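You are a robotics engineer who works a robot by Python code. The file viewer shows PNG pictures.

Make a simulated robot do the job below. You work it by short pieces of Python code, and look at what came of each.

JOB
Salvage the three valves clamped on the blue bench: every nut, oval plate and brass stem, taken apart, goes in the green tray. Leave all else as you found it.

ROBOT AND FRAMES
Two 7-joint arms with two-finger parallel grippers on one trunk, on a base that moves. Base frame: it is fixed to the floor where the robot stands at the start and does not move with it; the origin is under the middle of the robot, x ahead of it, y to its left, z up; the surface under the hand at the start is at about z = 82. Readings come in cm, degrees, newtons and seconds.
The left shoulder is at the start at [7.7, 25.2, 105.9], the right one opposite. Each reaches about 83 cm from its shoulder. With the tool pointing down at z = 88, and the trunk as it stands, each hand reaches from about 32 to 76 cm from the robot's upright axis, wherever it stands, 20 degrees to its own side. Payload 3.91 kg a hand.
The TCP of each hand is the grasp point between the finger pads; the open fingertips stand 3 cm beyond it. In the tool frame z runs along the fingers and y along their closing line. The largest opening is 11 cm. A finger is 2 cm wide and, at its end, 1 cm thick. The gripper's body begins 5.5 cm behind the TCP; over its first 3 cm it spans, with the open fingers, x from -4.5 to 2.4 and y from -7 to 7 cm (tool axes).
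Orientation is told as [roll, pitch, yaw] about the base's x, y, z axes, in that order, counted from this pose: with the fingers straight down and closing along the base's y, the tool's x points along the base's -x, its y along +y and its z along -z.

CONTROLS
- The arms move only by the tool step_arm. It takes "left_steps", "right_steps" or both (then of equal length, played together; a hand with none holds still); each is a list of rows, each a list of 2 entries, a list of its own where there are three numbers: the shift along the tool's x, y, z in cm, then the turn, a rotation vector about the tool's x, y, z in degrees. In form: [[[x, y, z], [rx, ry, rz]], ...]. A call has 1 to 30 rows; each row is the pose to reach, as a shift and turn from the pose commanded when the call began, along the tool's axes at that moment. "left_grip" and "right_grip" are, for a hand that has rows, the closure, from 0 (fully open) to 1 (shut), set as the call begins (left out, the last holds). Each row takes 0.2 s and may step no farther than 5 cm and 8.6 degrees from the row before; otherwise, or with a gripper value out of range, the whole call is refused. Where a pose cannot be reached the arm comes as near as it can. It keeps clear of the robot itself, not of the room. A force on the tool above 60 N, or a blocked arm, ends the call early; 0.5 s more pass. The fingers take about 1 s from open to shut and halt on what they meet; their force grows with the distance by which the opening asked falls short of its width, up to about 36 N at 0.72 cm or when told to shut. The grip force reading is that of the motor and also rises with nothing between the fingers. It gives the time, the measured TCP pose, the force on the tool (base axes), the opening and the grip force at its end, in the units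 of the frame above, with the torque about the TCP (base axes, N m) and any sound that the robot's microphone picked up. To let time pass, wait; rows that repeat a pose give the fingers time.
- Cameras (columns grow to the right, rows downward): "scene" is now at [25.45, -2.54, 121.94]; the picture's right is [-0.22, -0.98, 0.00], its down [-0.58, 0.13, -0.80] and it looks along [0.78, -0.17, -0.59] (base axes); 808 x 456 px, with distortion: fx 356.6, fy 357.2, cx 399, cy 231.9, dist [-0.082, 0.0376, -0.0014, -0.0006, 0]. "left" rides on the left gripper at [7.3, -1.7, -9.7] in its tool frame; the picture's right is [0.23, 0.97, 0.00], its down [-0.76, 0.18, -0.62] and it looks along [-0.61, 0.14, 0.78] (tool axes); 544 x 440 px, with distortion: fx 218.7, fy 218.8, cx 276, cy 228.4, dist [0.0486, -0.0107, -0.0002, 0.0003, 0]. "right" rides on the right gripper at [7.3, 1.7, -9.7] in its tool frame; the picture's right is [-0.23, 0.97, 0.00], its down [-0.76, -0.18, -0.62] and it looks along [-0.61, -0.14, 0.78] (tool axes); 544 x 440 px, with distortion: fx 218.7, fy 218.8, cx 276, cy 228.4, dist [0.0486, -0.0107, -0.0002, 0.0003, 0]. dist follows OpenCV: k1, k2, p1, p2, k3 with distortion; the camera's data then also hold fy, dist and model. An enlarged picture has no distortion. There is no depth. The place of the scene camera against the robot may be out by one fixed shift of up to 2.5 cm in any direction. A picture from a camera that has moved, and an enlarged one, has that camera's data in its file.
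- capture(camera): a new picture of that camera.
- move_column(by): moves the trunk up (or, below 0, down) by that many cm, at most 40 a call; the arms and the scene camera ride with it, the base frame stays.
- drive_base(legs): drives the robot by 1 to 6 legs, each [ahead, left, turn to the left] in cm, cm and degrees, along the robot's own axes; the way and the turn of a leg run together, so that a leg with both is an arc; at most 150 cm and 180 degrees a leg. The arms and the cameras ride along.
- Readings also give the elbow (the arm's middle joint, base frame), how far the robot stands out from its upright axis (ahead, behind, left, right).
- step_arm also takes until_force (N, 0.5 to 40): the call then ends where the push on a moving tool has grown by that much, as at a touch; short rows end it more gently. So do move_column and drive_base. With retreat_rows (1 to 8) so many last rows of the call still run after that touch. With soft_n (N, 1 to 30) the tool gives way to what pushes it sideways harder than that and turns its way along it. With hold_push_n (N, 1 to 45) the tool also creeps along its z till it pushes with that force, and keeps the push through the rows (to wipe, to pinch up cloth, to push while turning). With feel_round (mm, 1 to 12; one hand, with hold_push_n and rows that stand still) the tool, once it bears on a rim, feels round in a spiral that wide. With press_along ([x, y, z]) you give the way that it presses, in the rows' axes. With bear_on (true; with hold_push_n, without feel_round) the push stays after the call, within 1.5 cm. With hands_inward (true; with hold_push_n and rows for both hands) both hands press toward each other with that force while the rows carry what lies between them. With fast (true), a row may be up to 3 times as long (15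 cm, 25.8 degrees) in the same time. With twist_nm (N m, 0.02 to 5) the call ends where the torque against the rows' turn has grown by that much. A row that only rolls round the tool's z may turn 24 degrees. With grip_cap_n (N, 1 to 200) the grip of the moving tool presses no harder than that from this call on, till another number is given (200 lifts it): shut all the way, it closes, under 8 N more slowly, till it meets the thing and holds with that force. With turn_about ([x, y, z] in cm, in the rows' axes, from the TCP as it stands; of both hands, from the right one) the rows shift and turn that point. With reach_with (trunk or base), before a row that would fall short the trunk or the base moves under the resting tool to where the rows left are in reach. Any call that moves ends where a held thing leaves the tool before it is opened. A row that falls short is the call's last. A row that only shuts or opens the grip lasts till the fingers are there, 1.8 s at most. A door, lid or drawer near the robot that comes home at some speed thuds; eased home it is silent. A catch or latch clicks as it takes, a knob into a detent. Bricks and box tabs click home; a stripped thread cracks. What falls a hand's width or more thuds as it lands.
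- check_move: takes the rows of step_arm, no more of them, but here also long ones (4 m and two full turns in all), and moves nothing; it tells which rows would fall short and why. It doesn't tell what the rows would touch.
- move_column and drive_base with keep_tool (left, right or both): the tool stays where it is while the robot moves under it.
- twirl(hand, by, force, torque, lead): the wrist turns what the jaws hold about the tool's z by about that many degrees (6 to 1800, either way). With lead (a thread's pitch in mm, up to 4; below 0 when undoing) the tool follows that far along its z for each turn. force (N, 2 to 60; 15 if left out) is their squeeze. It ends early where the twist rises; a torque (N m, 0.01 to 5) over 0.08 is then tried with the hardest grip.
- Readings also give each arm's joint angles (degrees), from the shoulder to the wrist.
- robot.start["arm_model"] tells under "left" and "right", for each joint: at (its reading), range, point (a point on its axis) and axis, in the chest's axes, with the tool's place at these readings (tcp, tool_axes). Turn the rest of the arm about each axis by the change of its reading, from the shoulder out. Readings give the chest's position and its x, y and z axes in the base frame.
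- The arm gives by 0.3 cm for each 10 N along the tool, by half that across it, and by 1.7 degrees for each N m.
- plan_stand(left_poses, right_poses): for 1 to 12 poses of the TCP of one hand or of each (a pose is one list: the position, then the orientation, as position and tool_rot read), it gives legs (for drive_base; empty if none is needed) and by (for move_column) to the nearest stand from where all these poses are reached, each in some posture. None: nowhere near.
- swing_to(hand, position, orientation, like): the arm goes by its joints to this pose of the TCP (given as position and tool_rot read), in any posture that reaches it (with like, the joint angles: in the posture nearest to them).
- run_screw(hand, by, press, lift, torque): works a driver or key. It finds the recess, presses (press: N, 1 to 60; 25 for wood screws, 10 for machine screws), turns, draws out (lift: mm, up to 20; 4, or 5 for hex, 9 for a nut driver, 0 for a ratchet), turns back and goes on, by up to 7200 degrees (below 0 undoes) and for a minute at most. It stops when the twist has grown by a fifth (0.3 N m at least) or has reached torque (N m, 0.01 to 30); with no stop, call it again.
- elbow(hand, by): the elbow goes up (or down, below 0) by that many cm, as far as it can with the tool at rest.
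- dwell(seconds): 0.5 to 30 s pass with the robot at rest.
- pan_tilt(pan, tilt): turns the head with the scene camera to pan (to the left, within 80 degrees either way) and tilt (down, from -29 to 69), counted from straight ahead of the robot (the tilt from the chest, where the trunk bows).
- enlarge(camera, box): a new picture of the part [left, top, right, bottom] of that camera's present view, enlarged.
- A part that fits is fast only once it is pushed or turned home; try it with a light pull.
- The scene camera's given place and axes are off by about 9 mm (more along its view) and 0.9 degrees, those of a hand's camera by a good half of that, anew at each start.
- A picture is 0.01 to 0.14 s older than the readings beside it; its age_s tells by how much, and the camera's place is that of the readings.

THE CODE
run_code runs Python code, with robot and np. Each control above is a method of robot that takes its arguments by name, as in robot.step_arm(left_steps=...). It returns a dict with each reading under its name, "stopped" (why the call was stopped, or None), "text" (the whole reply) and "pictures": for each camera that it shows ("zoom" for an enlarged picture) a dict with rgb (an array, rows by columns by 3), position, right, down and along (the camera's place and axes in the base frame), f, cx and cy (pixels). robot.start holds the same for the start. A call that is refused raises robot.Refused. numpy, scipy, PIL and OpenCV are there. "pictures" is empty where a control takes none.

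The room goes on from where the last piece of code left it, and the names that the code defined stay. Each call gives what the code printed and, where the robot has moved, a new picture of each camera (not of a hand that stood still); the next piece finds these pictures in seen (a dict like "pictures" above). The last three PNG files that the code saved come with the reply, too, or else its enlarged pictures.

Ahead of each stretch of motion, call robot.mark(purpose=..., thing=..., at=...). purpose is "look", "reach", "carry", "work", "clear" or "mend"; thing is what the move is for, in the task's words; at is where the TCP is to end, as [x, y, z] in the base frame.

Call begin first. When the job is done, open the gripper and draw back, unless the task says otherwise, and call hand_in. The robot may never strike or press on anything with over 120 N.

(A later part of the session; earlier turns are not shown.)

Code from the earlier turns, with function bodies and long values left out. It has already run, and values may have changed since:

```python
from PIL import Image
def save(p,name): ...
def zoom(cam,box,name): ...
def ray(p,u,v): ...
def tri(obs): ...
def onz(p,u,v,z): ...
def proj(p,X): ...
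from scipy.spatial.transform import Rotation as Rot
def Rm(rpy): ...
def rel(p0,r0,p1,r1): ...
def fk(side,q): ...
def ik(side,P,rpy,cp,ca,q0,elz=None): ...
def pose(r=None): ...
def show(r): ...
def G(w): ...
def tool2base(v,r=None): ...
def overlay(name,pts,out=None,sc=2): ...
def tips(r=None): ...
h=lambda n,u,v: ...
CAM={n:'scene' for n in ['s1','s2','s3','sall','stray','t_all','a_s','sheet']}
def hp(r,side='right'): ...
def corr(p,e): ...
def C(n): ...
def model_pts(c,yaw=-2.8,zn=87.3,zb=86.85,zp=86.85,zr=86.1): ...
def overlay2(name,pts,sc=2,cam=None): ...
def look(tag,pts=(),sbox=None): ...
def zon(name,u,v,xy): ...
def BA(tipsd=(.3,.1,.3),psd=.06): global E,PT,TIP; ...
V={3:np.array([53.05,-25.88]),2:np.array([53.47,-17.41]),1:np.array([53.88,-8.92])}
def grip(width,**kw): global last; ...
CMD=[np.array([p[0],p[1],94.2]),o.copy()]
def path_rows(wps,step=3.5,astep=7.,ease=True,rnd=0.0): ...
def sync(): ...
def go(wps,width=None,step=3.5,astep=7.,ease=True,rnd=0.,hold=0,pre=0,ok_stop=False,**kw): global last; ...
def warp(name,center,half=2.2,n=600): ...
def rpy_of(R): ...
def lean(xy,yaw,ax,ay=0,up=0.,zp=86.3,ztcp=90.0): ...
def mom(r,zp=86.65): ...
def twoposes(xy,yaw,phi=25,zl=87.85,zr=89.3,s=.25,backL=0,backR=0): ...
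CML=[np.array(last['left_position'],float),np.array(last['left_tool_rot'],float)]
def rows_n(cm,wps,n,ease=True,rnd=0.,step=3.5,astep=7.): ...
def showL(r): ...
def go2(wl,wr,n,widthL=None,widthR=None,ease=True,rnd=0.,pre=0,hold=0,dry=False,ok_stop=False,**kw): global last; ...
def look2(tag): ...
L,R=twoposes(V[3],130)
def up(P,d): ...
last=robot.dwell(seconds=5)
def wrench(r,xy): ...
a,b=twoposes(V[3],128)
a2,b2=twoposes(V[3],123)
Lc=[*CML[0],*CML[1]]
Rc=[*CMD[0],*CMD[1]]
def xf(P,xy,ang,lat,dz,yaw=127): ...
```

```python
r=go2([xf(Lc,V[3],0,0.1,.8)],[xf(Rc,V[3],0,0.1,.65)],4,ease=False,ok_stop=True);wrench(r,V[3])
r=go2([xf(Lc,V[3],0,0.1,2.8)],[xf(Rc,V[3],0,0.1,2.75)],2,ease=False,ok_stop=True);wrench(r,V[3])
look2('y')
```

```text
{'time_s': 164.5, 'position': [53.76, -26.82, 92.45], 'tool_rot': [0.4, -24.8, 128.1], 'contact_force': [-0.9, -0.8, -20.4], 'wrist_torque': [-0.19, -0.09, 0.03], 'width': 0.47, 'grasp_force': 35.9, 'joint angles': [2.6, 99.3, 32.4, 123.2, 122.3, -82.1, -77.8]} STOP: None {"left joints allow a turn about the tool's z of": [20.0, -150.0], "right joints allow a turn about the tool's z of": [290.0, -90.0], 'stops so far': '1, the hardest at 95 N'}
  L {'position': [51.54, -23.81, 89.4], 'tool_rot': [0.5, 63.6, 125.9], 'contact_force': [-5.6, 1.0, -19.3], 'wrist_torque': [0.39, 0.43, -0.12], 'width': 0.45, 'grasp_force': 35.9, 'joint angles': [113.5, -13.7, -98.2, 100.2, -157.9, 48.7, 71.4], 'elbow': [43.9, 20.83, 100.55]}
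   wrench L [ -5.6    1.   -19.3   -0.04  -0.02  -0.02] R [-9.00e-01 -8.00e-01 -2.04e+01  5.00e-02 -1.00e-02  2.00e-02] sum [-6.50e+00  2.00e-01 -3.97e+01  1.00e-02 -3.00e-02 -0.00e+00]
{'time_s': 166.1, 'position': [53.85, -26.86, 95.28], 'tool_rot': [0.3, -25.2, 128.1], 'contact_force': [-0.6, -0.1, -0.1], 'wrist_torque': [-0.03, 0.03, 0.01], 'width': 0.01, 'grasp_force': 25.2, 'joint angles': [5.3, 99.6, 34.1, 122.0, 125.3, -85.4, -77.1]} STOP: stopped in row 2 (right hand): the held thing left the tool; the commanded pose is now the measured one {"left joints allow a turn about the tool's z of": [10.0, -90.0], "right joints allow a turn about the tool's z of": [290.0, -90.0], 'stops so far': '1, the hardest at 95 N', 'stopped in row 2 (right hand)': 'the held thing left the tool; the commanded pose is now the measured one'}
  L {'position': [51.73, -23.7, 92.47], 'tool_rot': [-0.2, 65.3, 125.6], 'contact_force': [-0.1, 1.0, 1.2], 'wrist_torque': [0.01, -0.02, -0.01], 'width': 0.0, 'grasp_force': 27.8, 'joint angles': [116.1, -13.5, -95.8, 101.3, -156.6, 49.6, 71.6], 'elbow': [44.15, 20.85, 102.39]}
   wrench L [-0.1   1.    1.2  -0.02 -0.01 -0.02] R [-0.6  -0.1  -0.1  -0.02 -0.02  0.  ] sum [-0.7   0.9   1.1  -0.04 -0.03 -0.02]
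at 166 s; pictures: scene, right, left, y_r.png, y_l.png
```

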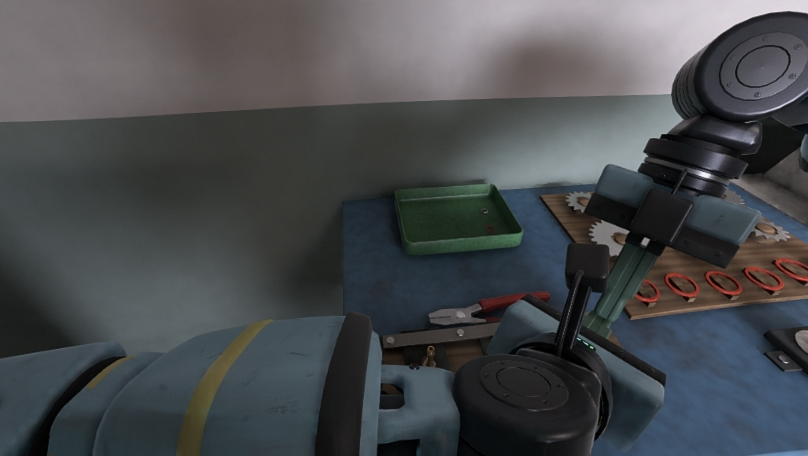

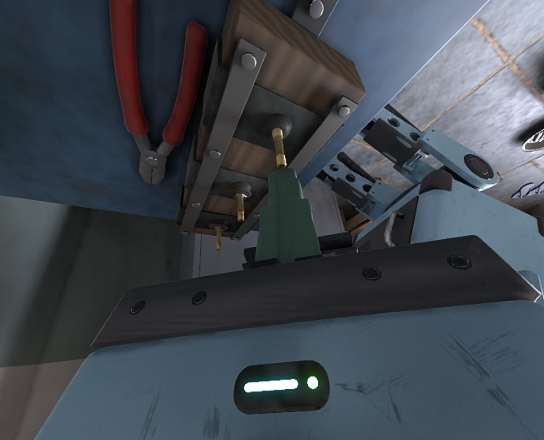

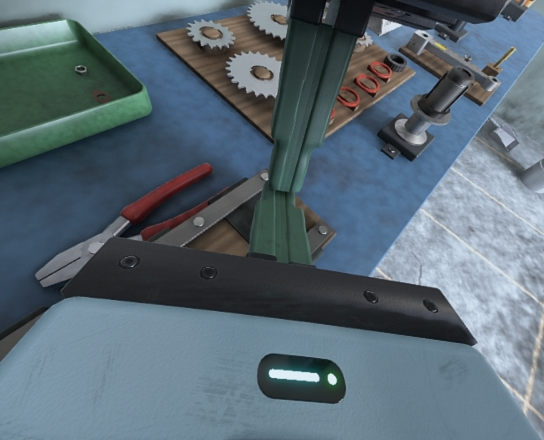

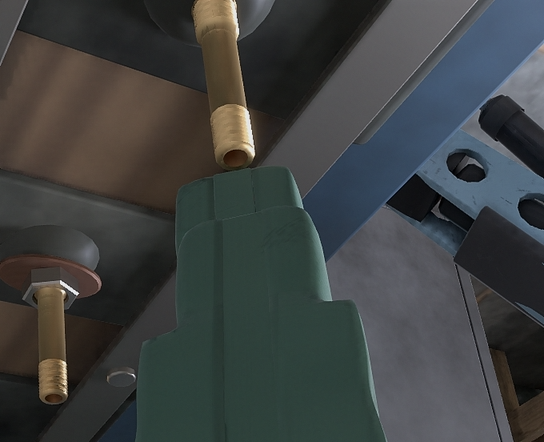

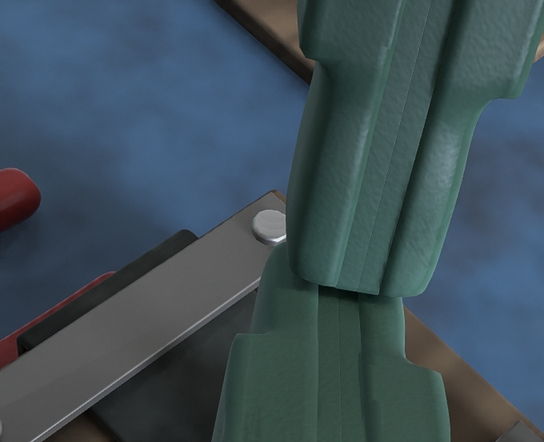

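```python
V[2]=np.array([53.49,-17.40]);V[1]=np.array([53.89,-8.92])
robot.mark(purpose='reach',thing='nut of the middle valve',at=[*map(float,V[2]),90.1])
wl=[[44.5,-13.5,99,0,60,120],[43.9,10.8,110.6,0,0,14.8]]
wr=[[55,-27,97.5,0,-20,115],[54.5,-24,98,0,-3,45],[*V[2],96,0,0,27.2]]
go2(wl,wr,24,rnd=1.5,dry=True)
go2(wl,wr,24,rnd=1.5,widthL=1.8,widthR=1.7)
go([[*V[2],90.9,0,0,27.2]],step=1.5)
look('z')
```

```text
every row is in reach
{'time_s': 171.3, 'position': [53.4, -17.3, 96.03], 'tool_rot': [0.0, -0.3, 27.3], 'contact_force': [-0.6, 0.3, 0.4], 'wrist_torque': [0.01, -0.02, -0.01], 'width': 1.7, 'grasp_force': 0.1, 'joint angles': [4.9, 133.7, 35.3, 131.8, 119.6, -65.5, 46.3]} STOP: None {"left joints allow a turn about the tool's z of": [90.0, -40.0], "right joints allow a turn about the tool's z of": [130.0, -230.0], 'stops so far': '1, the hardest at 95 N'}
  L {'position': [43.86, 10.82, 110.52], 'tool_rot': [-0.1, 0.1, 14.9], 'contact_force': [0.2, 0.2, -0.5], 'wrist_torque': [0.01, -0.03, 0.01], 'width': 1.8, 'grasp_force': 0.2, 'joint angles': [150.8, 21.7, -77.7, 108.9, -56.9, 101.1, -86.4], 'elbow': [35.56, 39.79, 122.01]}
{'time_s': 172.8, 'position': [53.5, -17.28, 91.03], 'tool_rot': [-0.1, -0.2, 27.2], 'contact_force': [0.2, 0.1, 0.4], 'wrist_torque': [0.0, 0.03, 0.01], 'width': 1.7, 'grasp_force': 0.1, 'joint angles': [-1.5, 135.5, 31.8, 133.7, 111.4, -57.9, 50.6]} STOP: None {"right joints allow a turn about the tool's z of": [130.0, -230.0], 'stops so far': '1, the hardest at 95 N'}
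at 173 s; pictures: scene, right, left, z_r.png, z_s.png
```

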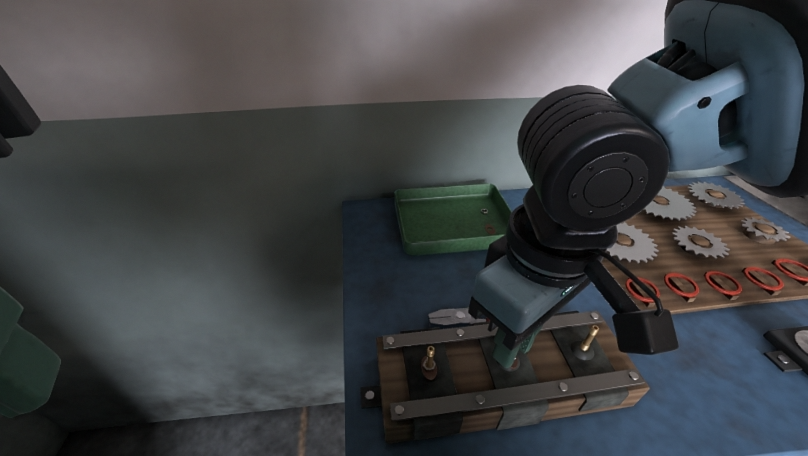

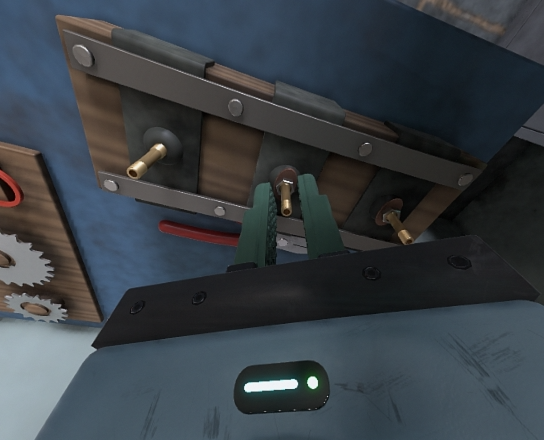

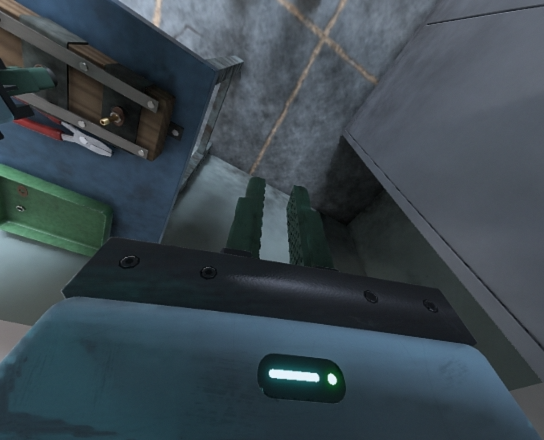

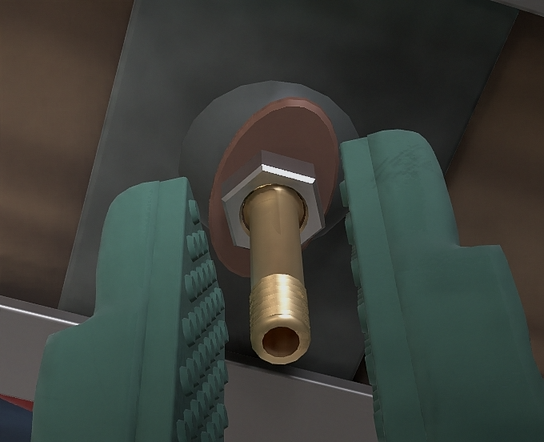

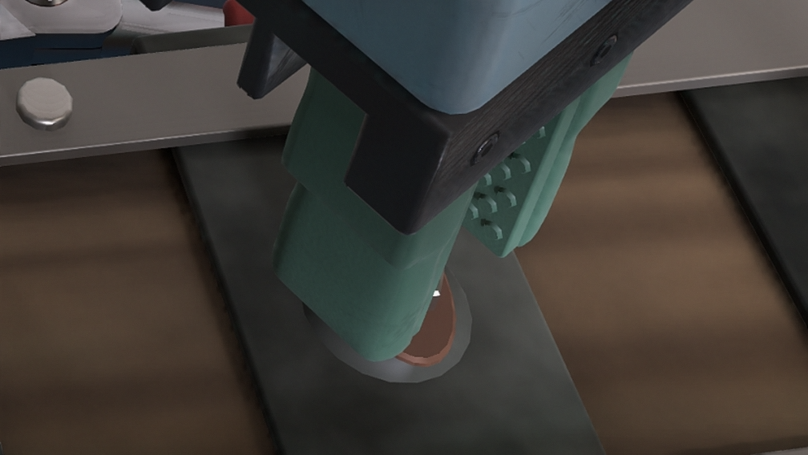

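```python
go([[*V[2],90.02,0,0,27.2]],step=.3,ease=False,until_force=4,ok_stop=True)
grip(0)
z0=CMD[0][2];xy=CMD[0][:2].copy()
robot.mark(purpose='work',thing='nut of the middle valve',at=[*map(float,V[2]),90.6])
for y in (31,37,57):
    go([[*xy,z0,0,0,y]],astep=7,ease=False)
for d in (.9,1.25):
    r=go([[*xy,z0+d,0,0,57]],step=.3,ease=False,ok_stop=True)
    if r['stopped'] or r['right_position'][2]>z0+.3: break
look('aa')
```

```text
{'time_s': 173.8, 'position': [53.52, -17.53, 90.01], 'tool_rot': [0.0, -0.2, 27.2], 'contact_force': [-0.6, 0.1, 2.2], 'wrist_torque': [-0.02, 0.0, 0.03], 'width': 1.7, 'grasp_force': 0.0, 'joint angles': [-4.0, 134.1, 33.1, 134.0, 108.7, -58.6, 52.1]} STOP: None {"right joints allow a turn about the tool's z of": [120.0, -230.0], 'stops so far': '1, the hardest at 95 N'}
{'time_s': 174.4, 'position': [53.51, -17.48, 90.02], 'tool_rot': [0.0, -0.3, 27.3], 'contact_force': [-0.2, 0.6, 3.5], 'wrist_torque': [0.02, 0.02, -0.03], 'width': 1.11, 'grasp_force': 35.8, 'joint angles': [-4.0, 134.1, 33.1, 133.9, 108.7, -58.5, 52.1]} STOP: None {'left_mean force': [0.19, 0.17, -0.21], 'right_mean force': [-0.18, 0.12, 2.3], "right joints allow a turn about the tool's z of": [120.0, -230.0], 'stops so far': '1, the hardest at 95 N'}
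{'time_s': 175.0, 'position': [53.51, -17.49, 90.02], 'tool_rot': [0.2, -0.2, 30.8], 'contact_force': [0.1, 0.3, -0.2], 'wrist_torque': [-0.02, -0.01, -0.09], 'width': 1.1, 'grasp_force': 35.9, 'joint angles': [-4.3, 133.8, 33.4, 134.0, 108.6, -58.8, 48.9]} STOP: None {"right joints allow a turn about the tool's z of": [130.0, -220.0], 'stops so far': '1, the hardest at 95 N'}
{'time_s': 175.5, 'position': [53.52, -17.49, 90.02], 'tool_rot': [-0.1, -0.3, 36.8], 'contact_force': [-0.2, -0.2, 0.2], 'wrist_torque': [-0.01, -0.02, -0.09], 'width': 1.1, 'grasp_force': 36.0, 'joint angles': [-4.7, 133.4, 34.0, 133.9, 108.3, -59.4, 43.0]} STOP: None {"right joints allow a turn about the tool's z of": [130.0, -220.0], 'stops so far': '1, the hardest at 95 N'}
{'time_s': 176.4, 'position': [53.53, -17.5, 90.02], 'tool_rot': [0.1, -0.4, 57.0], 'contact_force': [0.9, -0.5, 0.4], 'wrist_torque': [0.02, 0.0, 0.0], 'width': 1.1, 'grasp_force': 36.0, 'joint angles': [-6.2, 131.8, 36.0, 133.9, 107.5, -61.1, 23.2]} STOP: None {"right joints allow a turn about the tool's z of": [150.0, -200.0], 'stops so far': '1, the hardest at 95 N'}
{'time_s': 177.5, 'position': [53.4, -17.44, 90.17], 'tool_rot': [0.4, -0.2, 57.0], 'contact_force': [0.2, 3.3, -21.6], 'wrist_torque': [0.1, -0.02, 0.01], 'width': 1.12, 'grasp_force': 36.2, 'joint angles': [-5.9, 131.7, 36.0, 133.9, 107.9, -61.3, 23.1]} STOP: None {"right joints allow a turn about the tool's z of": [160.0, -200.0], 'stops so far': '1, the hardest at 95 N'}
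{'time_s': 178.4, 'position': [53.52, -17.43, 91.14], 'tool_rot': [0.2, -0.2, 57.0], 'contact_force': [-1.0, 1.9, -22.2], 'wrist_torque': [0.02, 0.02, 0.04], 'width': 0.5, 'grasp_force': 34.7, 'joint angles': [-4.6, 131.6, 36.7, 133.6, 109.8, -62.7, 22.2]} STOP: None {"right joints allow a turn about the tool's z of": [160.0, -200.0], 'stops so far': '1, the hardest at 95 N'}
at 178 s; pictures: scene, right, aa_r.png, aa_s.png
```

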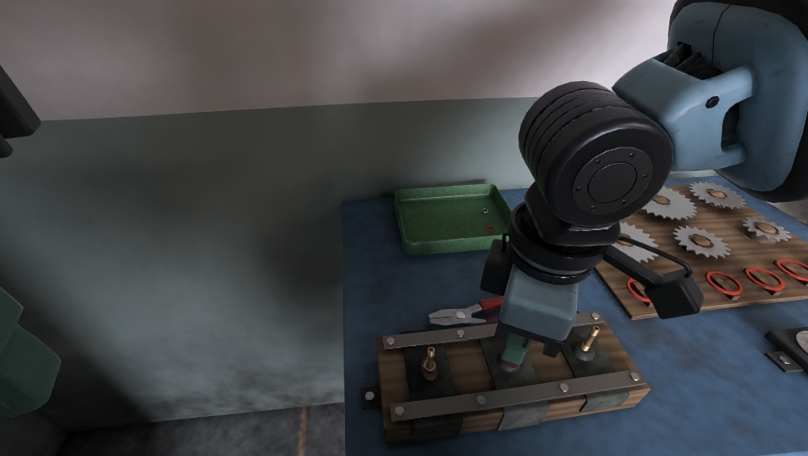

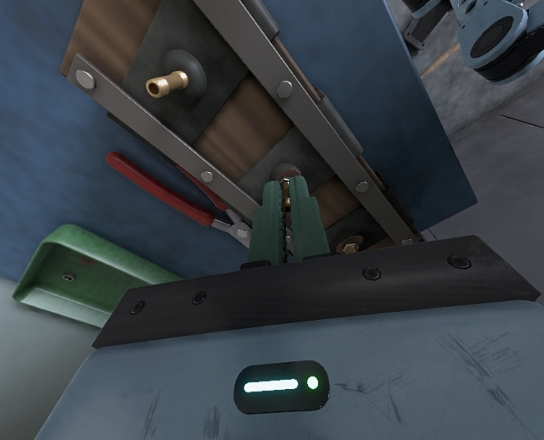

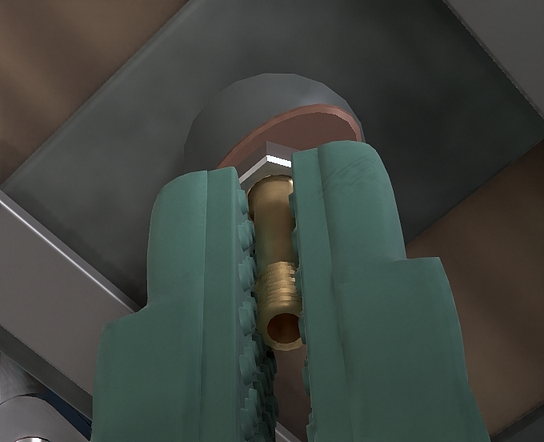

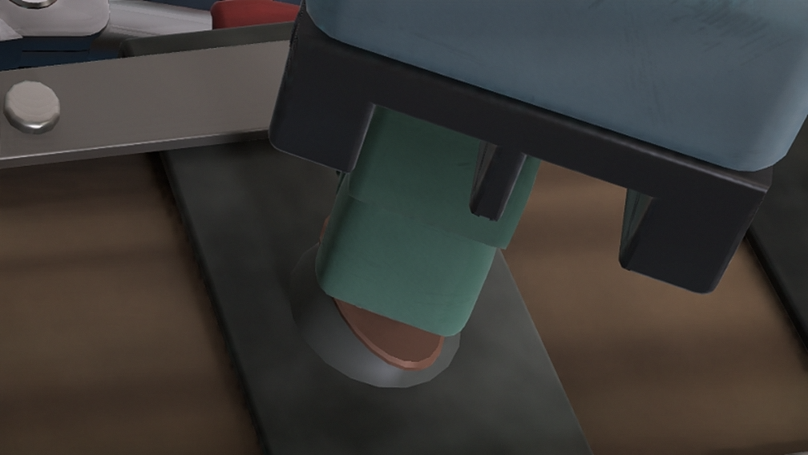

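```python
V[2]=np.array([53.49,-17.42])
robot.mark(purpose='mend',thing='nut of the middle valve',at=[*map(float,V[2]),90.08])
go([[*V[2],90.9,0,0,57]],width=1.8,ease=False,hold=1)
go([[*V[2],90.1,0,0,57]],step=.3,ease=False,until_force=4,ok_stop=True)
robot.mark(purpose='work',thing='nut of the middle valve',at=[*map(float,V[2]),90.6])
last=robot.twirl(hand='right',by=-1800,force=20,torque=0.5,lead=-1.0);show(last);sync()
look('ab')
```

```text
{'time_s': 179.0, 'position': [53.53, -17.31, 90.96], 'tool_rot': [-0.2, -0.5, 57.1], 'contact_force': [0.4, 0.4, 0.1], 'wrist_torque': [0.0, 0.03, -0.02], 'width': 1.83, 'grasp_force': 0.0, 'joint angles': [-4.7, 131.7, 36.5, 133.9, 108.9, -62.2, 22.8]} STOP: None {"right joints allow a turn about the tool's z of": [160.0, -200.0], 'stops so far': '1, the hardest at 95 N'}
{'time_s': 180.0, 'position': [53.49, -17.51, 90.21], 'tool_rot': [-0.3, -0.3, 56.9], 'contact_force': [0.3, 0.3, -0.4], 'wrist_torque': [-0.02, -0.01, 0.06], 'width': 1.83, 'grasp_force': 0.1, 'joint angles': [-5.8, 132.0, 35.9, 134.0, 107.5, -61.1, 23.5]} STOP: None {"right joints allow a turn about the tool's z of": [150.0, -200.0], 'stops so far': '1, the hardest at 95 N'}
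{'time_s': 240.9, 'position': [53.45, -17.37, 90.63], 'tool_rot': [-0.3, 0.2, -122.2], 'contact_force': [-0.4, -0.2, 0.1], 'wrist_torque': [-0.05, 0.02, -0.03], 'width': 1.9, 'grasp_force': 0.0, 'joint angles': [-11.9, 126.6, 45.0, 133.7, 105.4, -68.6, -156.1]} STOP: None {'left_mean force': [0.07, 0.11, -0.22], 'right_mean force': [-0.26, 0.04, -1.05], 'stops so far': '1, the hardest at 95 N', 'fingers rolled': -1620.0, 'strokes': 10}
at 241 s; pictures: scene, right, ab_r.png, ab_s.png
```

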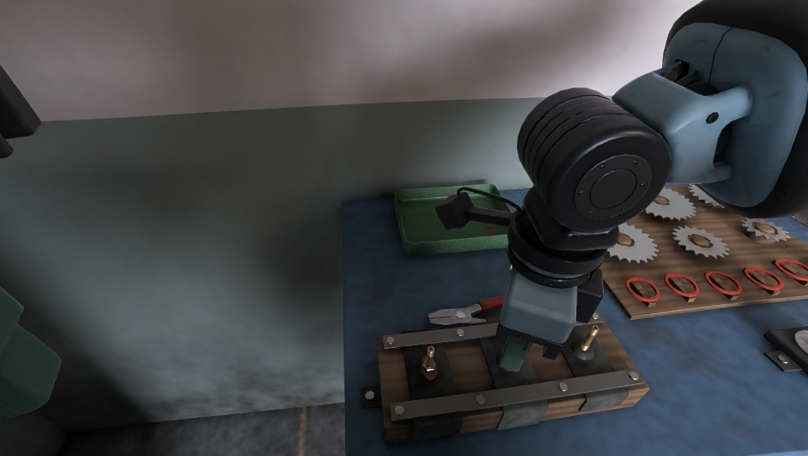

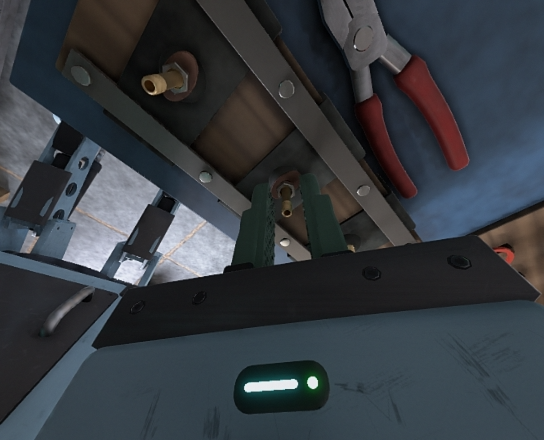

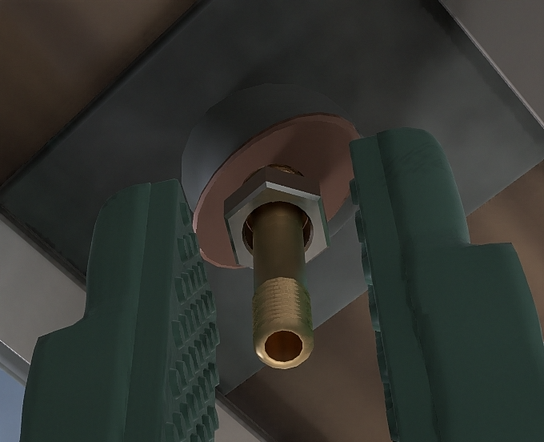

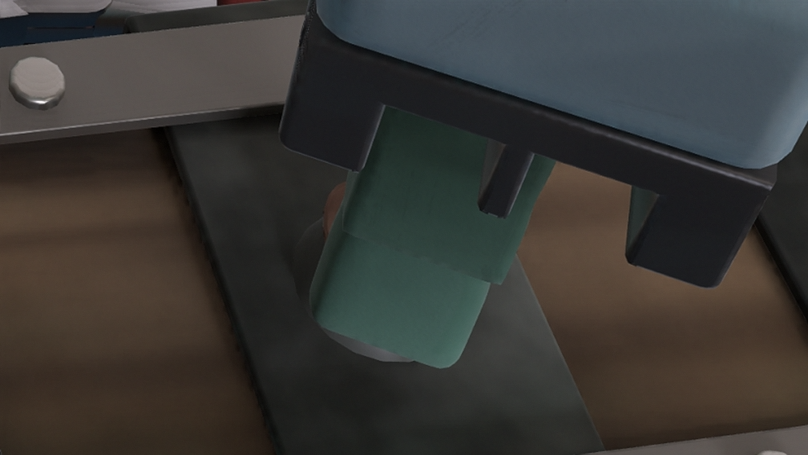

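```python
last=robot.twirl(hand='right',by=-540,force=20,torque=0.5,lead=-1.0);show(last);sync()
look('ac')
```

```text
{'time_s': 251.6, 'position': [53.47, -17.29, 91.28], 'tool_rot': [-0.2, 0.0, -132.0], 'contact_force': [0.6, 0.1, -0.2], 'wrist_torque': [0.01, 0.0, -0.01], 'width': 1.14, 'grasp_force': 21.1, 'joint angles': [-10.9, 127.2, 44.8, 133.3, 106.9, -68.8, -146.8]} STOP: it has come off its thread and is still held {'stops so far': '1, the hardest at 95 N', 'fingers rolled': -170.0, 'strokes': 2}
at 252 s; pictures: scene, right, ac_r.png, ac_s.png
```

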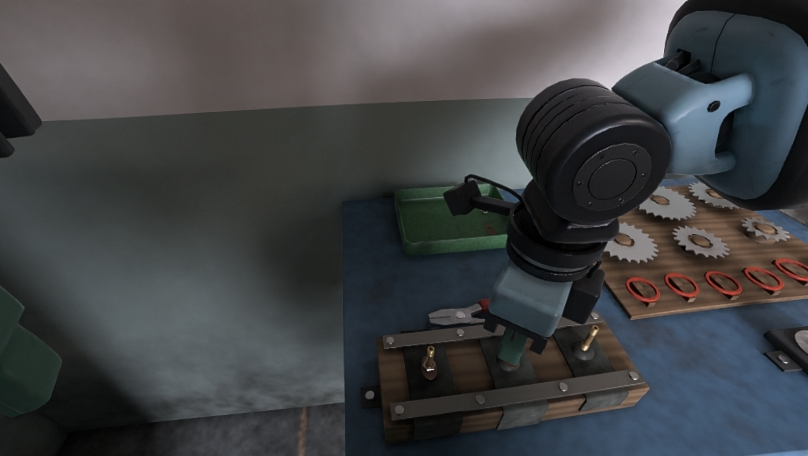

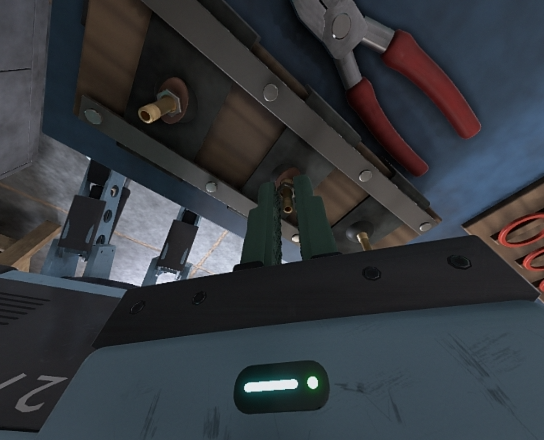

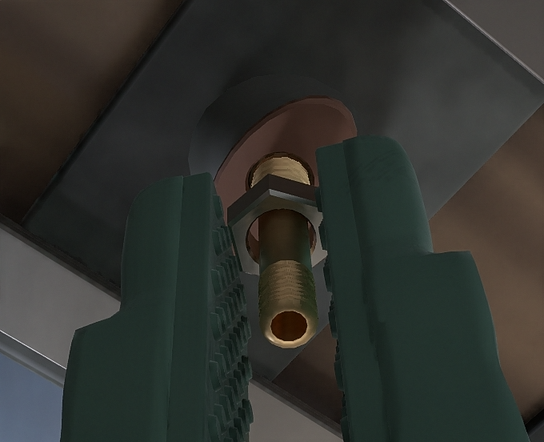

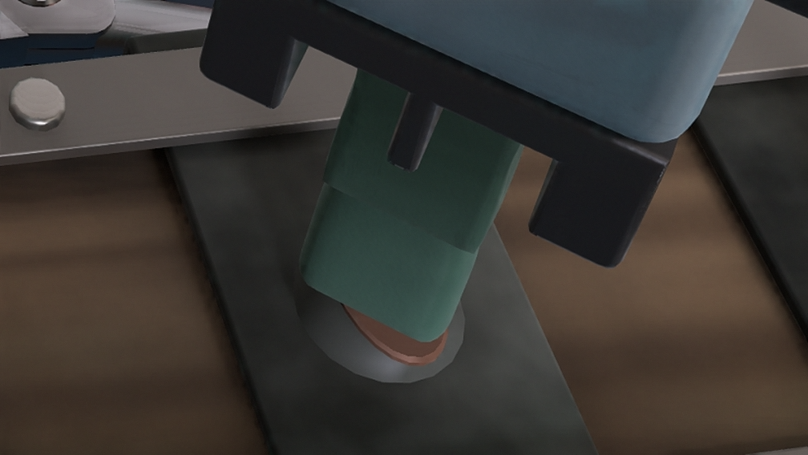

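```python
def nut_to_tray(name,T):
    robot.mark(purpose='carry',thing=name,at=[*T,85.8])
    p,o=CMD[0].copy(),CMD[1].copy();y0=o[2]%360
    go([[p[0],p[1],94.4,*o]],step=.45,ease=False,until_force=8)
    assert last['right_width']>.9
    go([[p[0]+2.5,p[1],95,0,0,y0-13],[69,(p[1]+T[1])/2,94,0,0,(y0+87)/2-10],[*T,90,0,0,87],[*T,86.3,0,0,87]],rnd=1.5,astep=7.5)
    go([[*T,85.72,0,0,87]],step=.3,ease=False,until_force=3,ok_stop=True)
    robot.mark(purpose='clear',thing=name,at=[*T,85.8])
    grip(3.3)
def to_valve(name,xy,z,yaw=87,width=None):
    robot.mark(purpose='reach',thing=name,at=[*map(float,xy),z])
    p=CMD[0].copy()
    go([[p[0]-.3,p[1],91,0,0,87],[68,(p[1]+xy[1])/2,95,0,0,(87+yaw)/2],[*xy,95.8,0,0,yaw],[*xy,z,0,0,yaw]],rnd=.8,width=width)
nut_to_tray('nut of the middle valve',[82.3,-23.2])
to_valve('oval plate of the middle valve',V[2],90.7)
look('ad')
```

```text
{'time_s': 253.4, 'position': [53.44, -17.32, 94.23], 'tool_rot': [-0.1, 0.1, -132.1], 'contact_force': [-0.1, 0.8, -0.2], 'wrist_torque': [0.03, 0.02, -0.02], 'width': 1.1, 'grasp_force': 35.7, 'joint angles': [-7.3, 126.7, 46.9, 132.1, 111.8, -72.5, -148.8]} STOP: None {"right joints allow a turn about the tool's z of": [330.0, -20.0], 'stops so far': '1, the hardest at 95 N'}
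{'time_s': 258.2, 'position': [82.22, -23.31, 86.33], 'tool_rot': [0.1, 0.2, 86.9], 'contact_force': [-0.2, -0.2, -0.4], 'wrist_torque': [-0.03, 0.03, 0.0], 'width': 1.1, 'grasp_force': 36.2, 'joint angles': [-40.9, 143.1, 52.5, 60.2, 116.1, -74.3, -57.1]} STOP: None {"right joints allow a turn about the tool's z of": [230.0, -110.0], 'stops so far': '1, the hardest at 95 N'}
{'time_s': 259.0, 'position': [82.32, -23.22, 85.7], 'tool_rot': [0.1, 0.2, 86.9], 'contact_force': [-0.2, -0.2, 0.7], 'wrist_torque': [-0.04, 0.0, -0.02], 'width': 1.1, 'grasp_force': 36.6, 'joint angles': [-41.6, 143.4, 52.5, 59.7, 116.1, -73.8, -57.3]} STOP: None {"right joints allow a turn about the tool's z of": [230.0, -110.0], 'stops so far': '1, the hardest at 95 N'}
{'time_s': 259.8, 'position': [82.31, -23.21, 85.7], 'tool_rot': [0.1, 0.2, 86.9], 'contact_force': [0.5, 0.7, 0.7], 'wrist_torque': [0.01, -0.03, 0.02], 'width': 3.32, 'grasp_force': 0.0, 'joint angles': [-41.5, 143.3, 52.5, 59.8, 116.1, -73.8, -57.3]} STOP: None {'left_mean force': [-0.26, -0.39, 0.09], 'right_mean force': [0.18, -0.11, 0.12], "right joints allow a turn about the tool's z of": [230.0, -110.0], 'stops so far': '1, the hardest at 95 N'}
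{'time_s': 263.1, 'position': [53.51, -17.49, 90.67], 'tool_rot': [0.1, 0.2, 86.9], 'contact_force': [0.1, 0.3, -0.4], 'wrist_torque': [0.04, 0.0, -0.02], 'width': 3.32, 'grasp_force': 0.1, 'joint angles': [-13.8, 125.9, 47.2, 133.4, 105.0, -70.4, -4.9]} STOP: None {"right joints allow a turn about the tool's z of": [190.0, -170.0], 'stops so far': '1, the hardest at 95 N'}
at 263 s; pictures: scene, right, ad_r.png, ad_s.png
```

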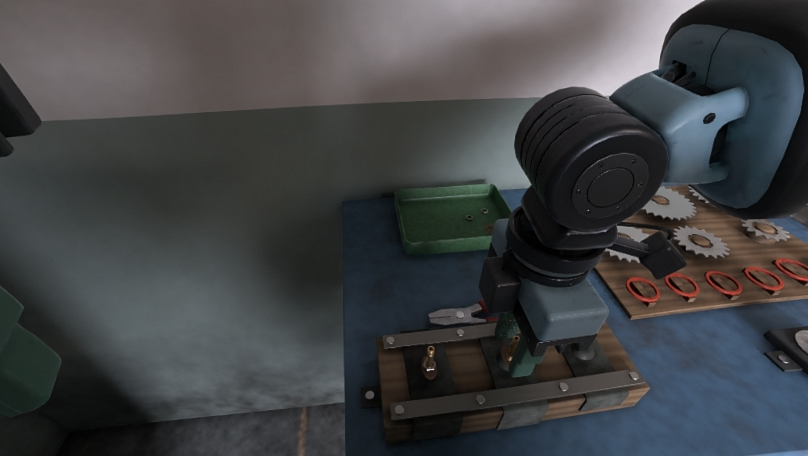

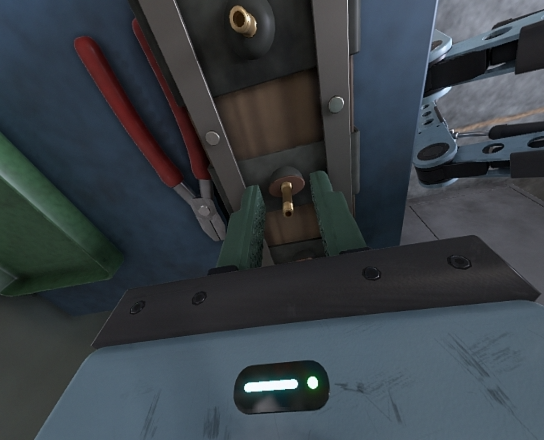

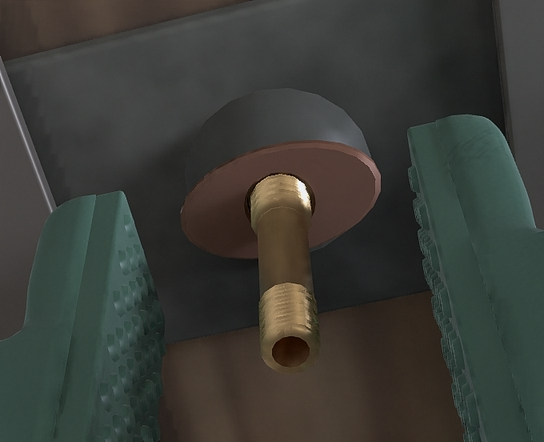

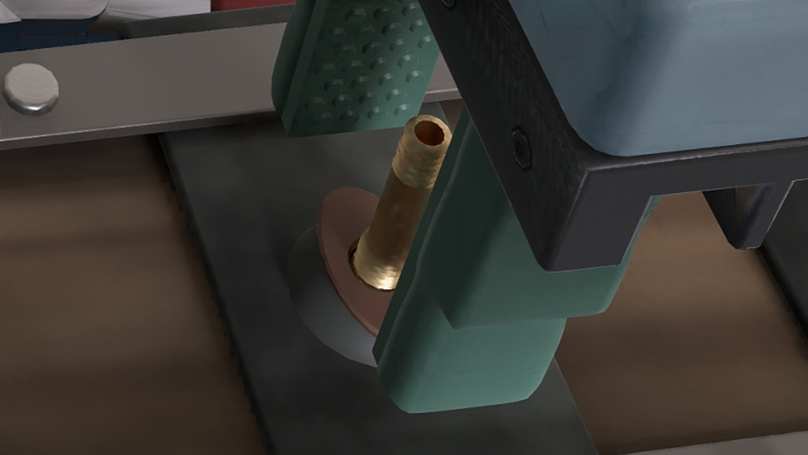

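```python
def plate_to_tray(name,xy,T):
    go([[*xy,89.62,0,0,87]],step=.4,ease=False,until_force=4)
    r=grip(0,grip_cap_n=12);assert 2.4<r['right_width']<2.75
    robot.mark(purpose='carry',thing=name,at=[*T,85.8])
    go([[*xy,94.3,0,0,87]],step=.45,ease=False,until_force=8);assert last['right_width']>2.3
    go([[68,(xy[1]+T[1])/2,94.3,0,0,87],[*T,91,0,0,87],[*T,85.8,0,0,87]],rnd=1,step=3)
    robot.mark(purpose='clear',thing=name,at=[*T,85.8])
    grip(3.3)
plate_to_tray('oval plate of the middle valve',V[2],[79.2,-20.3])
to_valve('brass stem of the middle valve',V[2],90.0)
grip(0,grip_cap_n=200)
robot.mark(purpose='work',thing='brass stem of the middle valve',at=[*map(float,V[2]),91.2])
go([[*V[2],91.15,0,0,87]],step=.2,ease=False,ok_stop=True)
look('ae')
```

```text
{'time_s': 264.0, 'position': [53.57, -17.37, 89.65], 'tool_rot': [0.2, 0.2, 87.0], 'contact_force': [-0.3, -0.3, 0.2], 'wrist_torque': [-0.02, -0.01, 0.02], 'width': 3.32, 'grasp_force': 0.0, 'joint angles': [-15.1, 126.3, 46.3, 133.5, 103.2, -69.0, -4.3]} STOP: None {"right joints allow a turn about the tool's z of": [180.0, -170.0], 'stops so far': '1, the hardest at 95 N'}
{'time_s': 265.0, 'position': [53.56, -17.37, 89.65], 'tool_rot': [0.2, 0.2, 87.0], 'contact_force': [0.1, 1.1, -0.9], 'wrist_torque': [-0.01, -0.03, -0.01], 'width': 2.62, 'grasp_force': 10.3, 'joint angles': [-15.1, 126.3, 46.3, 133.6, 103.2, -69.0, -4.3]} STOP: None {'left_mean force': [0.13, 0.09, -0.13], 'right_mean force': [0.24, 0.1, 0.1], "right joints allow a turn about the tool's z of": [180.0, -170.0], 'stops so far': '1, the hardest at 95 N'}
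{'time_s': 267.6, 'position': [53.56, -17.4, 94.33], 'tool_rot': [0.2, 0.2, 87.0], 'contact_force': [-0.3, 0.0, 1.3], 'wrist_torque': [0.0, -0.03, -0.01], 'width': 2.62, 'grasp_force': 10.9, 'joint angles': [-9.2, 125.5, 49.2, 132.0, 110.9, -74.3, -7.5]} STOP: None {"right joints allow a turn about the tool's z of": [190.0, -170.0], 'stops so far': '1, the hardest at 95 N'}
{'time_s': 270.7, 'position': [79.26, -20.41, 85.76], 'tool_rot': [0.2, 0.2, 87.0], 'contact_force': [-0.2, -0.1, -0.3], 'wrist_torque': [-0.01, 0.02, -0.01], 'width': 2.62, 'grasp_force': 10.1, 'joint angles': [-37.8, 142.3, 50.5, 71.0, 114.9, -71.0, -48.7]} STOP: None {"right joints allow a turn about the tool's z of": [220.0, -120.0], 'stops so far': '1, the hardest at 95 N'}
{'time_s': 271.2, 'position': [79.25, -20.4, 85.75], 'tool_rot': [0.2, 0.2, 87.0], 'contact_force': [-0.1, 0.1, -0.1], 'wrist_torque': [0.0, 0.01, 0.02], 'width': 3.29, 'grasp_force': 0.1, 'joint angles': [-37.8, 142.3, 50.5, 71.0, 114.9, -71.0, -48.7]} STOP: None {'left_mean force': [-0.05, -0.24, -0.08], 'right_mean force': [-0.01, 0.39, -0.39], "right joints allow a turn about the tool's z of": [220.0, -120.0], 'stops so far': '1, the hardest at 95 N'}
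{'time_s': 274.2, 'position': [53.48, -17.46, 90.04], 'tool_rot': [0.2, 0.2, 87.0], 'contact_force': [-0.1, -0.5, 0.4], 'wrist_torque': [-0.01, -0.02, -0.02], 'width': 3.29, 'grasp_force': 0.0, 'joint angles': [-14.7, 126.1, 46.7, 133.5, 103.9, -69.6, -4.6]} STOP: None {"right joints allow a turn about the tool's z of": [180.0, -170.0], 'stops so far': '1, the hardest at 95 N'}
{'time_s': 275.0, 'position': [53.43, -17.45, 90.02], 'tool_rot': [0.2, 0.2, 87.0], 'contact_force': [-1.0, 0.3, 1.0], 'wrist_torque': [-0.02, 0.0, 0.01], 'width': 0.58, 'grasp_force': 35.8, 'joint angles': [-14.7, 126.1, 46.7, 133.6, 103.9, -69.5, -4.5]} STOP: None {'left_mean force': [-0.13, 0.15, 0.12], 'right_mean force': [-0.76, -0.13, 0.12], "right joints allow a turn about the tool's z of": [180.0, -170.0], 'stops so far': '1, the hardest at 95 N'}
{'time_s': 276.5, 'position': [53.42, -17.56, 90.35], 'tool_rot': [0.4, 0.1, 87.0], 'contact_force': [0.1, 3.4, -23.2], 'wrist_torque': [0.06, -0.06, 0.02], 'width': 0.58, 'grasp_force': 35.8, 'joint angles': [-14.0, 126.0, 46.8, 133.7, 104.7, -70.0, -4.7]} STOP: None {"right joints allow a turn about the tool's z of": [190.0, -170.0], 'stops so far': '1, the hardest at 95 N'}
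at 277 s; pictures: scene, right, ae_r.png, ae_s.png
```

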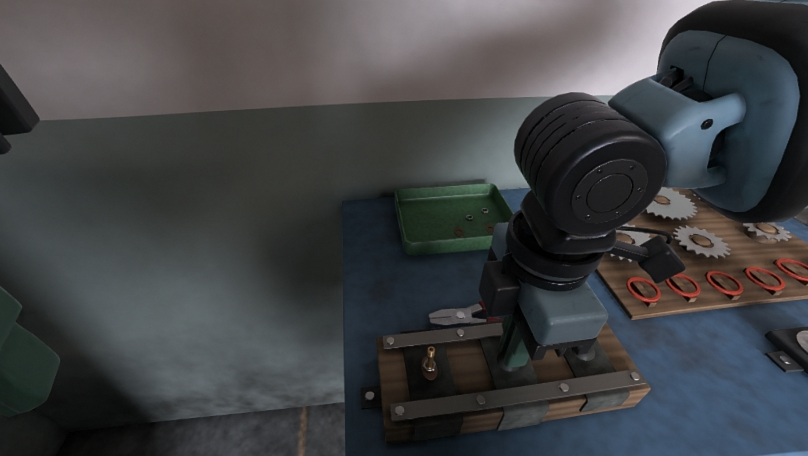

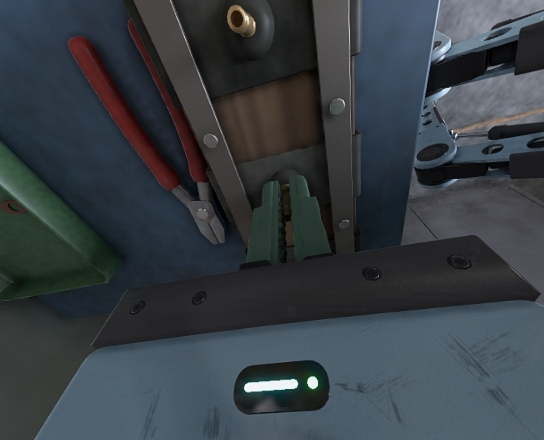

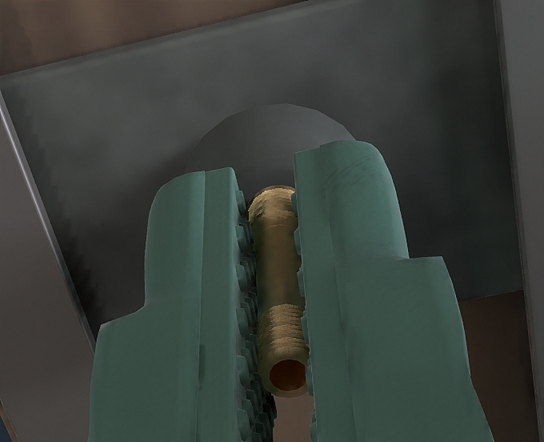

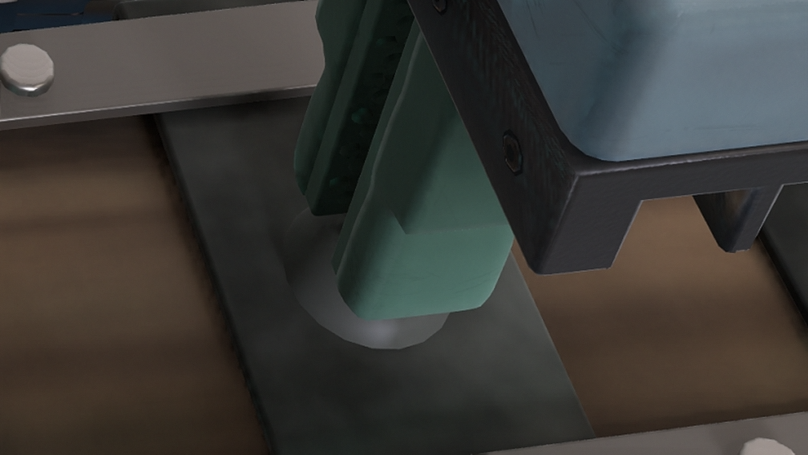

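```python
for y,z in ((80,90.55),(66,90.55),(46,90.55),(27.2,90.55)):
    r=go([[*V[2],z,0,0,y]],step=.5,astep=7,ease=False,ok_stop=True,twist_nm=0.12)
look('af')
```

```text
{'time_s': 277.3, 'position': [53.41, -17.56, 90.38], 'tool_rot': [0.3, 0.0, 79.8], 'contact_force': [-1.9, 1.2, -6.1], 'wrist_torque': [-0.01, 0.04, 0.03], 'width': 0.54, 'grasp_force': 36.0, 'joint angles': [-13.5, 126.3, 46.1, 133.5, 104.8, -69.4, 2.2]} STOP: None {"right joints allow a turn about the tool's z of": [180.0, -170.0], 'stops so far': '1, the hardest at 95 N'}
{'time_s': 277.9, 'position': [53.39, -17.58, 90.39], 'tool_rot': [0.2, 0.1, 66.3], 'contact_force': [-3.4, 1.7, -7.0], 'wrist_torque': [0.02, 0.14, 0.04], 'width': 0.53, 'grasp_force': 35.8, 'joint angles': [-12.2, 127.0, 44.6, 133.6, 105.2, -68.5, 15.6]} STOP: None {"right joints allow a turn about the tool's z of": [160.0, -190.0], 'stops so far': '1, the hardest at 95 N'}
{'time_s': 279.3, 'position': [53.32, -17.41, 90.31], 'tool_rot': [0.1, 0.2, 46.1], 'contact_force': [-2.9, 0.5, -5.3], 'wrist_torque': [0.0, 0.07, 0.1], 'width': 0.54, 'grasp_force': 36.1, 'joint angles': [-11.6, 127.4, 43.8, 133.8, 105.2, -67.8, 35.9]} STOP: None {"right joints allow a turn about the tool's z of": [140.0, -210.0], 'stops so far': '1, the hardest at 95 N'}
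{'time_s': 280.2, 'position': [53.36, -17.37, 90.33], 'tool_rot': [0.2, 0.1, 27.1], 'contact_force': [-4.0, 1.8, -5.8], 'wrist_torque': [0.03, 0.07, 0.04], 'width': 0.55, 'grasp_force': 35.5, 'joint angles': [-10.1, 128.5, 41.8, 133.5, 106.3, -66.3, 54.0]} STOP: None {"right joints allow a turn about the tool's z of": [130.0, -230.0], 'stops so far': '1, the hardest at 95 N'}
at 280 s; pictures: scene, right, af_r.png, af_s.png
```

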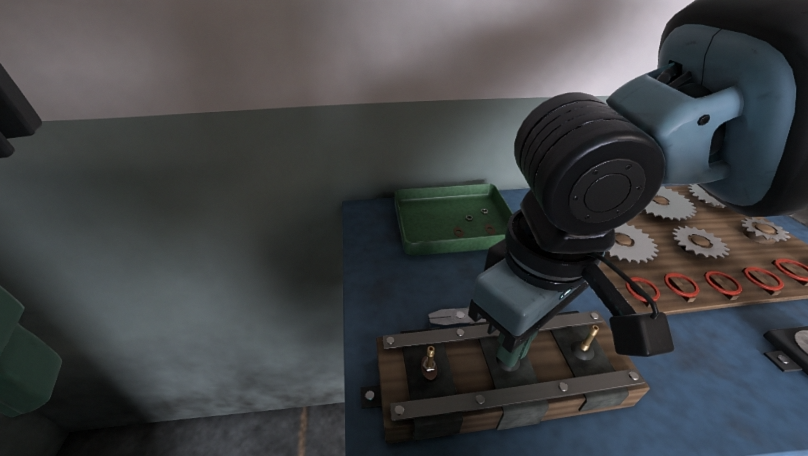

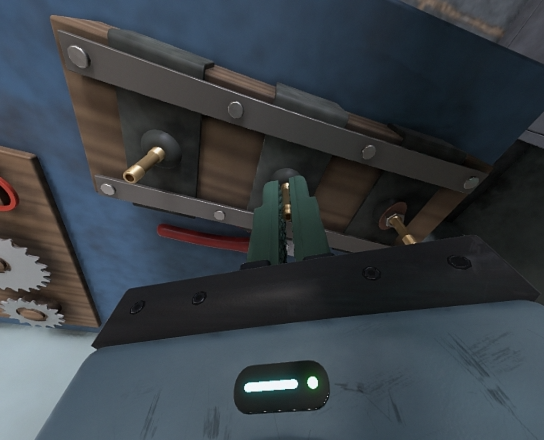

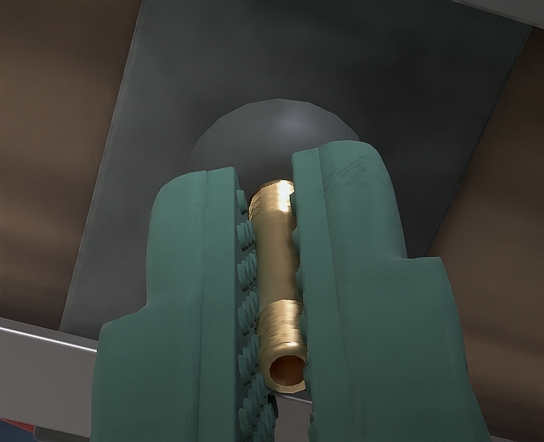

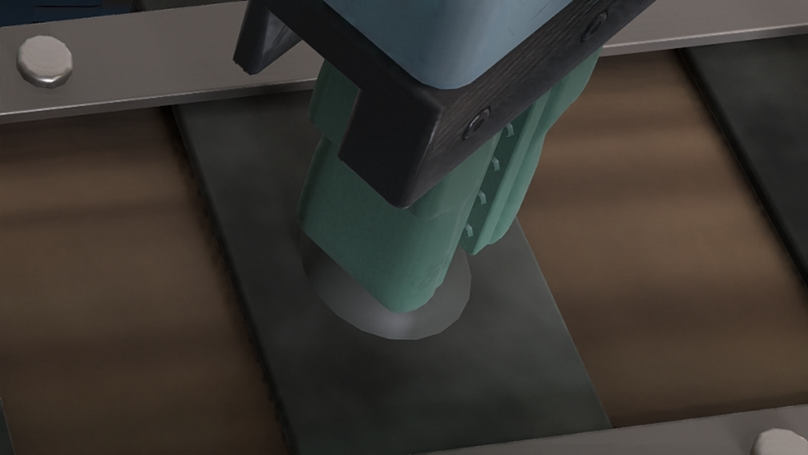

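```python
robot.mark(purpose='reach',thing='nut of the left valve',at=[*map(float,V[1]),90.1])
grip(1.8)
go([[*V[2],95,0,0,27.2],[*V[1],95,0,0,27.2],[*V[1],90.9,0,0,27.2]],step=1.6,rnd=.6)
look('ag')
```

```text
{'time_s': 281.1, 'position': [53.46, -17.57, 90.37], 'tool_rot': [0.1, 0.2, 26.9], 'contact_force': [-0.7, 0.3, -0.2], 'wrist_torque': [0.01, -0.02, -0.03], 'width': 1.86, 'grasp_force': 0.0, 'joint angles': [-10.1, 128.6, 41.8, 133.5, 106.2, -66.3, 54.3]} STOP: None {'left_mean force': [0.08, -0.16, -0.13], 'right_mean force': [-0.43, -0.47, -0.44], "right joints allow a turn about the tool's z of": [130.0, -230.0], 'stops so far': '1, the hardest at 95 N'}
{'time_s': 284.1, 'position': [53.87, -8.87, 91.06], 'tool_rot': [0.0, 0.2, 27.0], 'contact_force': [0.4, 0.1, -0.5], 'wrist_torque': [0.01, 0.01, 0.02], 'width': 1.86, 'grasp_force': 0.1, 'joint angles': [-23.9, 140.6, 58.8, 125.9, 107.3, -69.1, 63.9]} STOP: None {"right joints allow a turn about the tool's z of": [110.0, -240.0], 'stops so far': '1, the hardest at 95 N'}
at 284 s; pictures: scene, right, ag_r.png, ag_s.png
```

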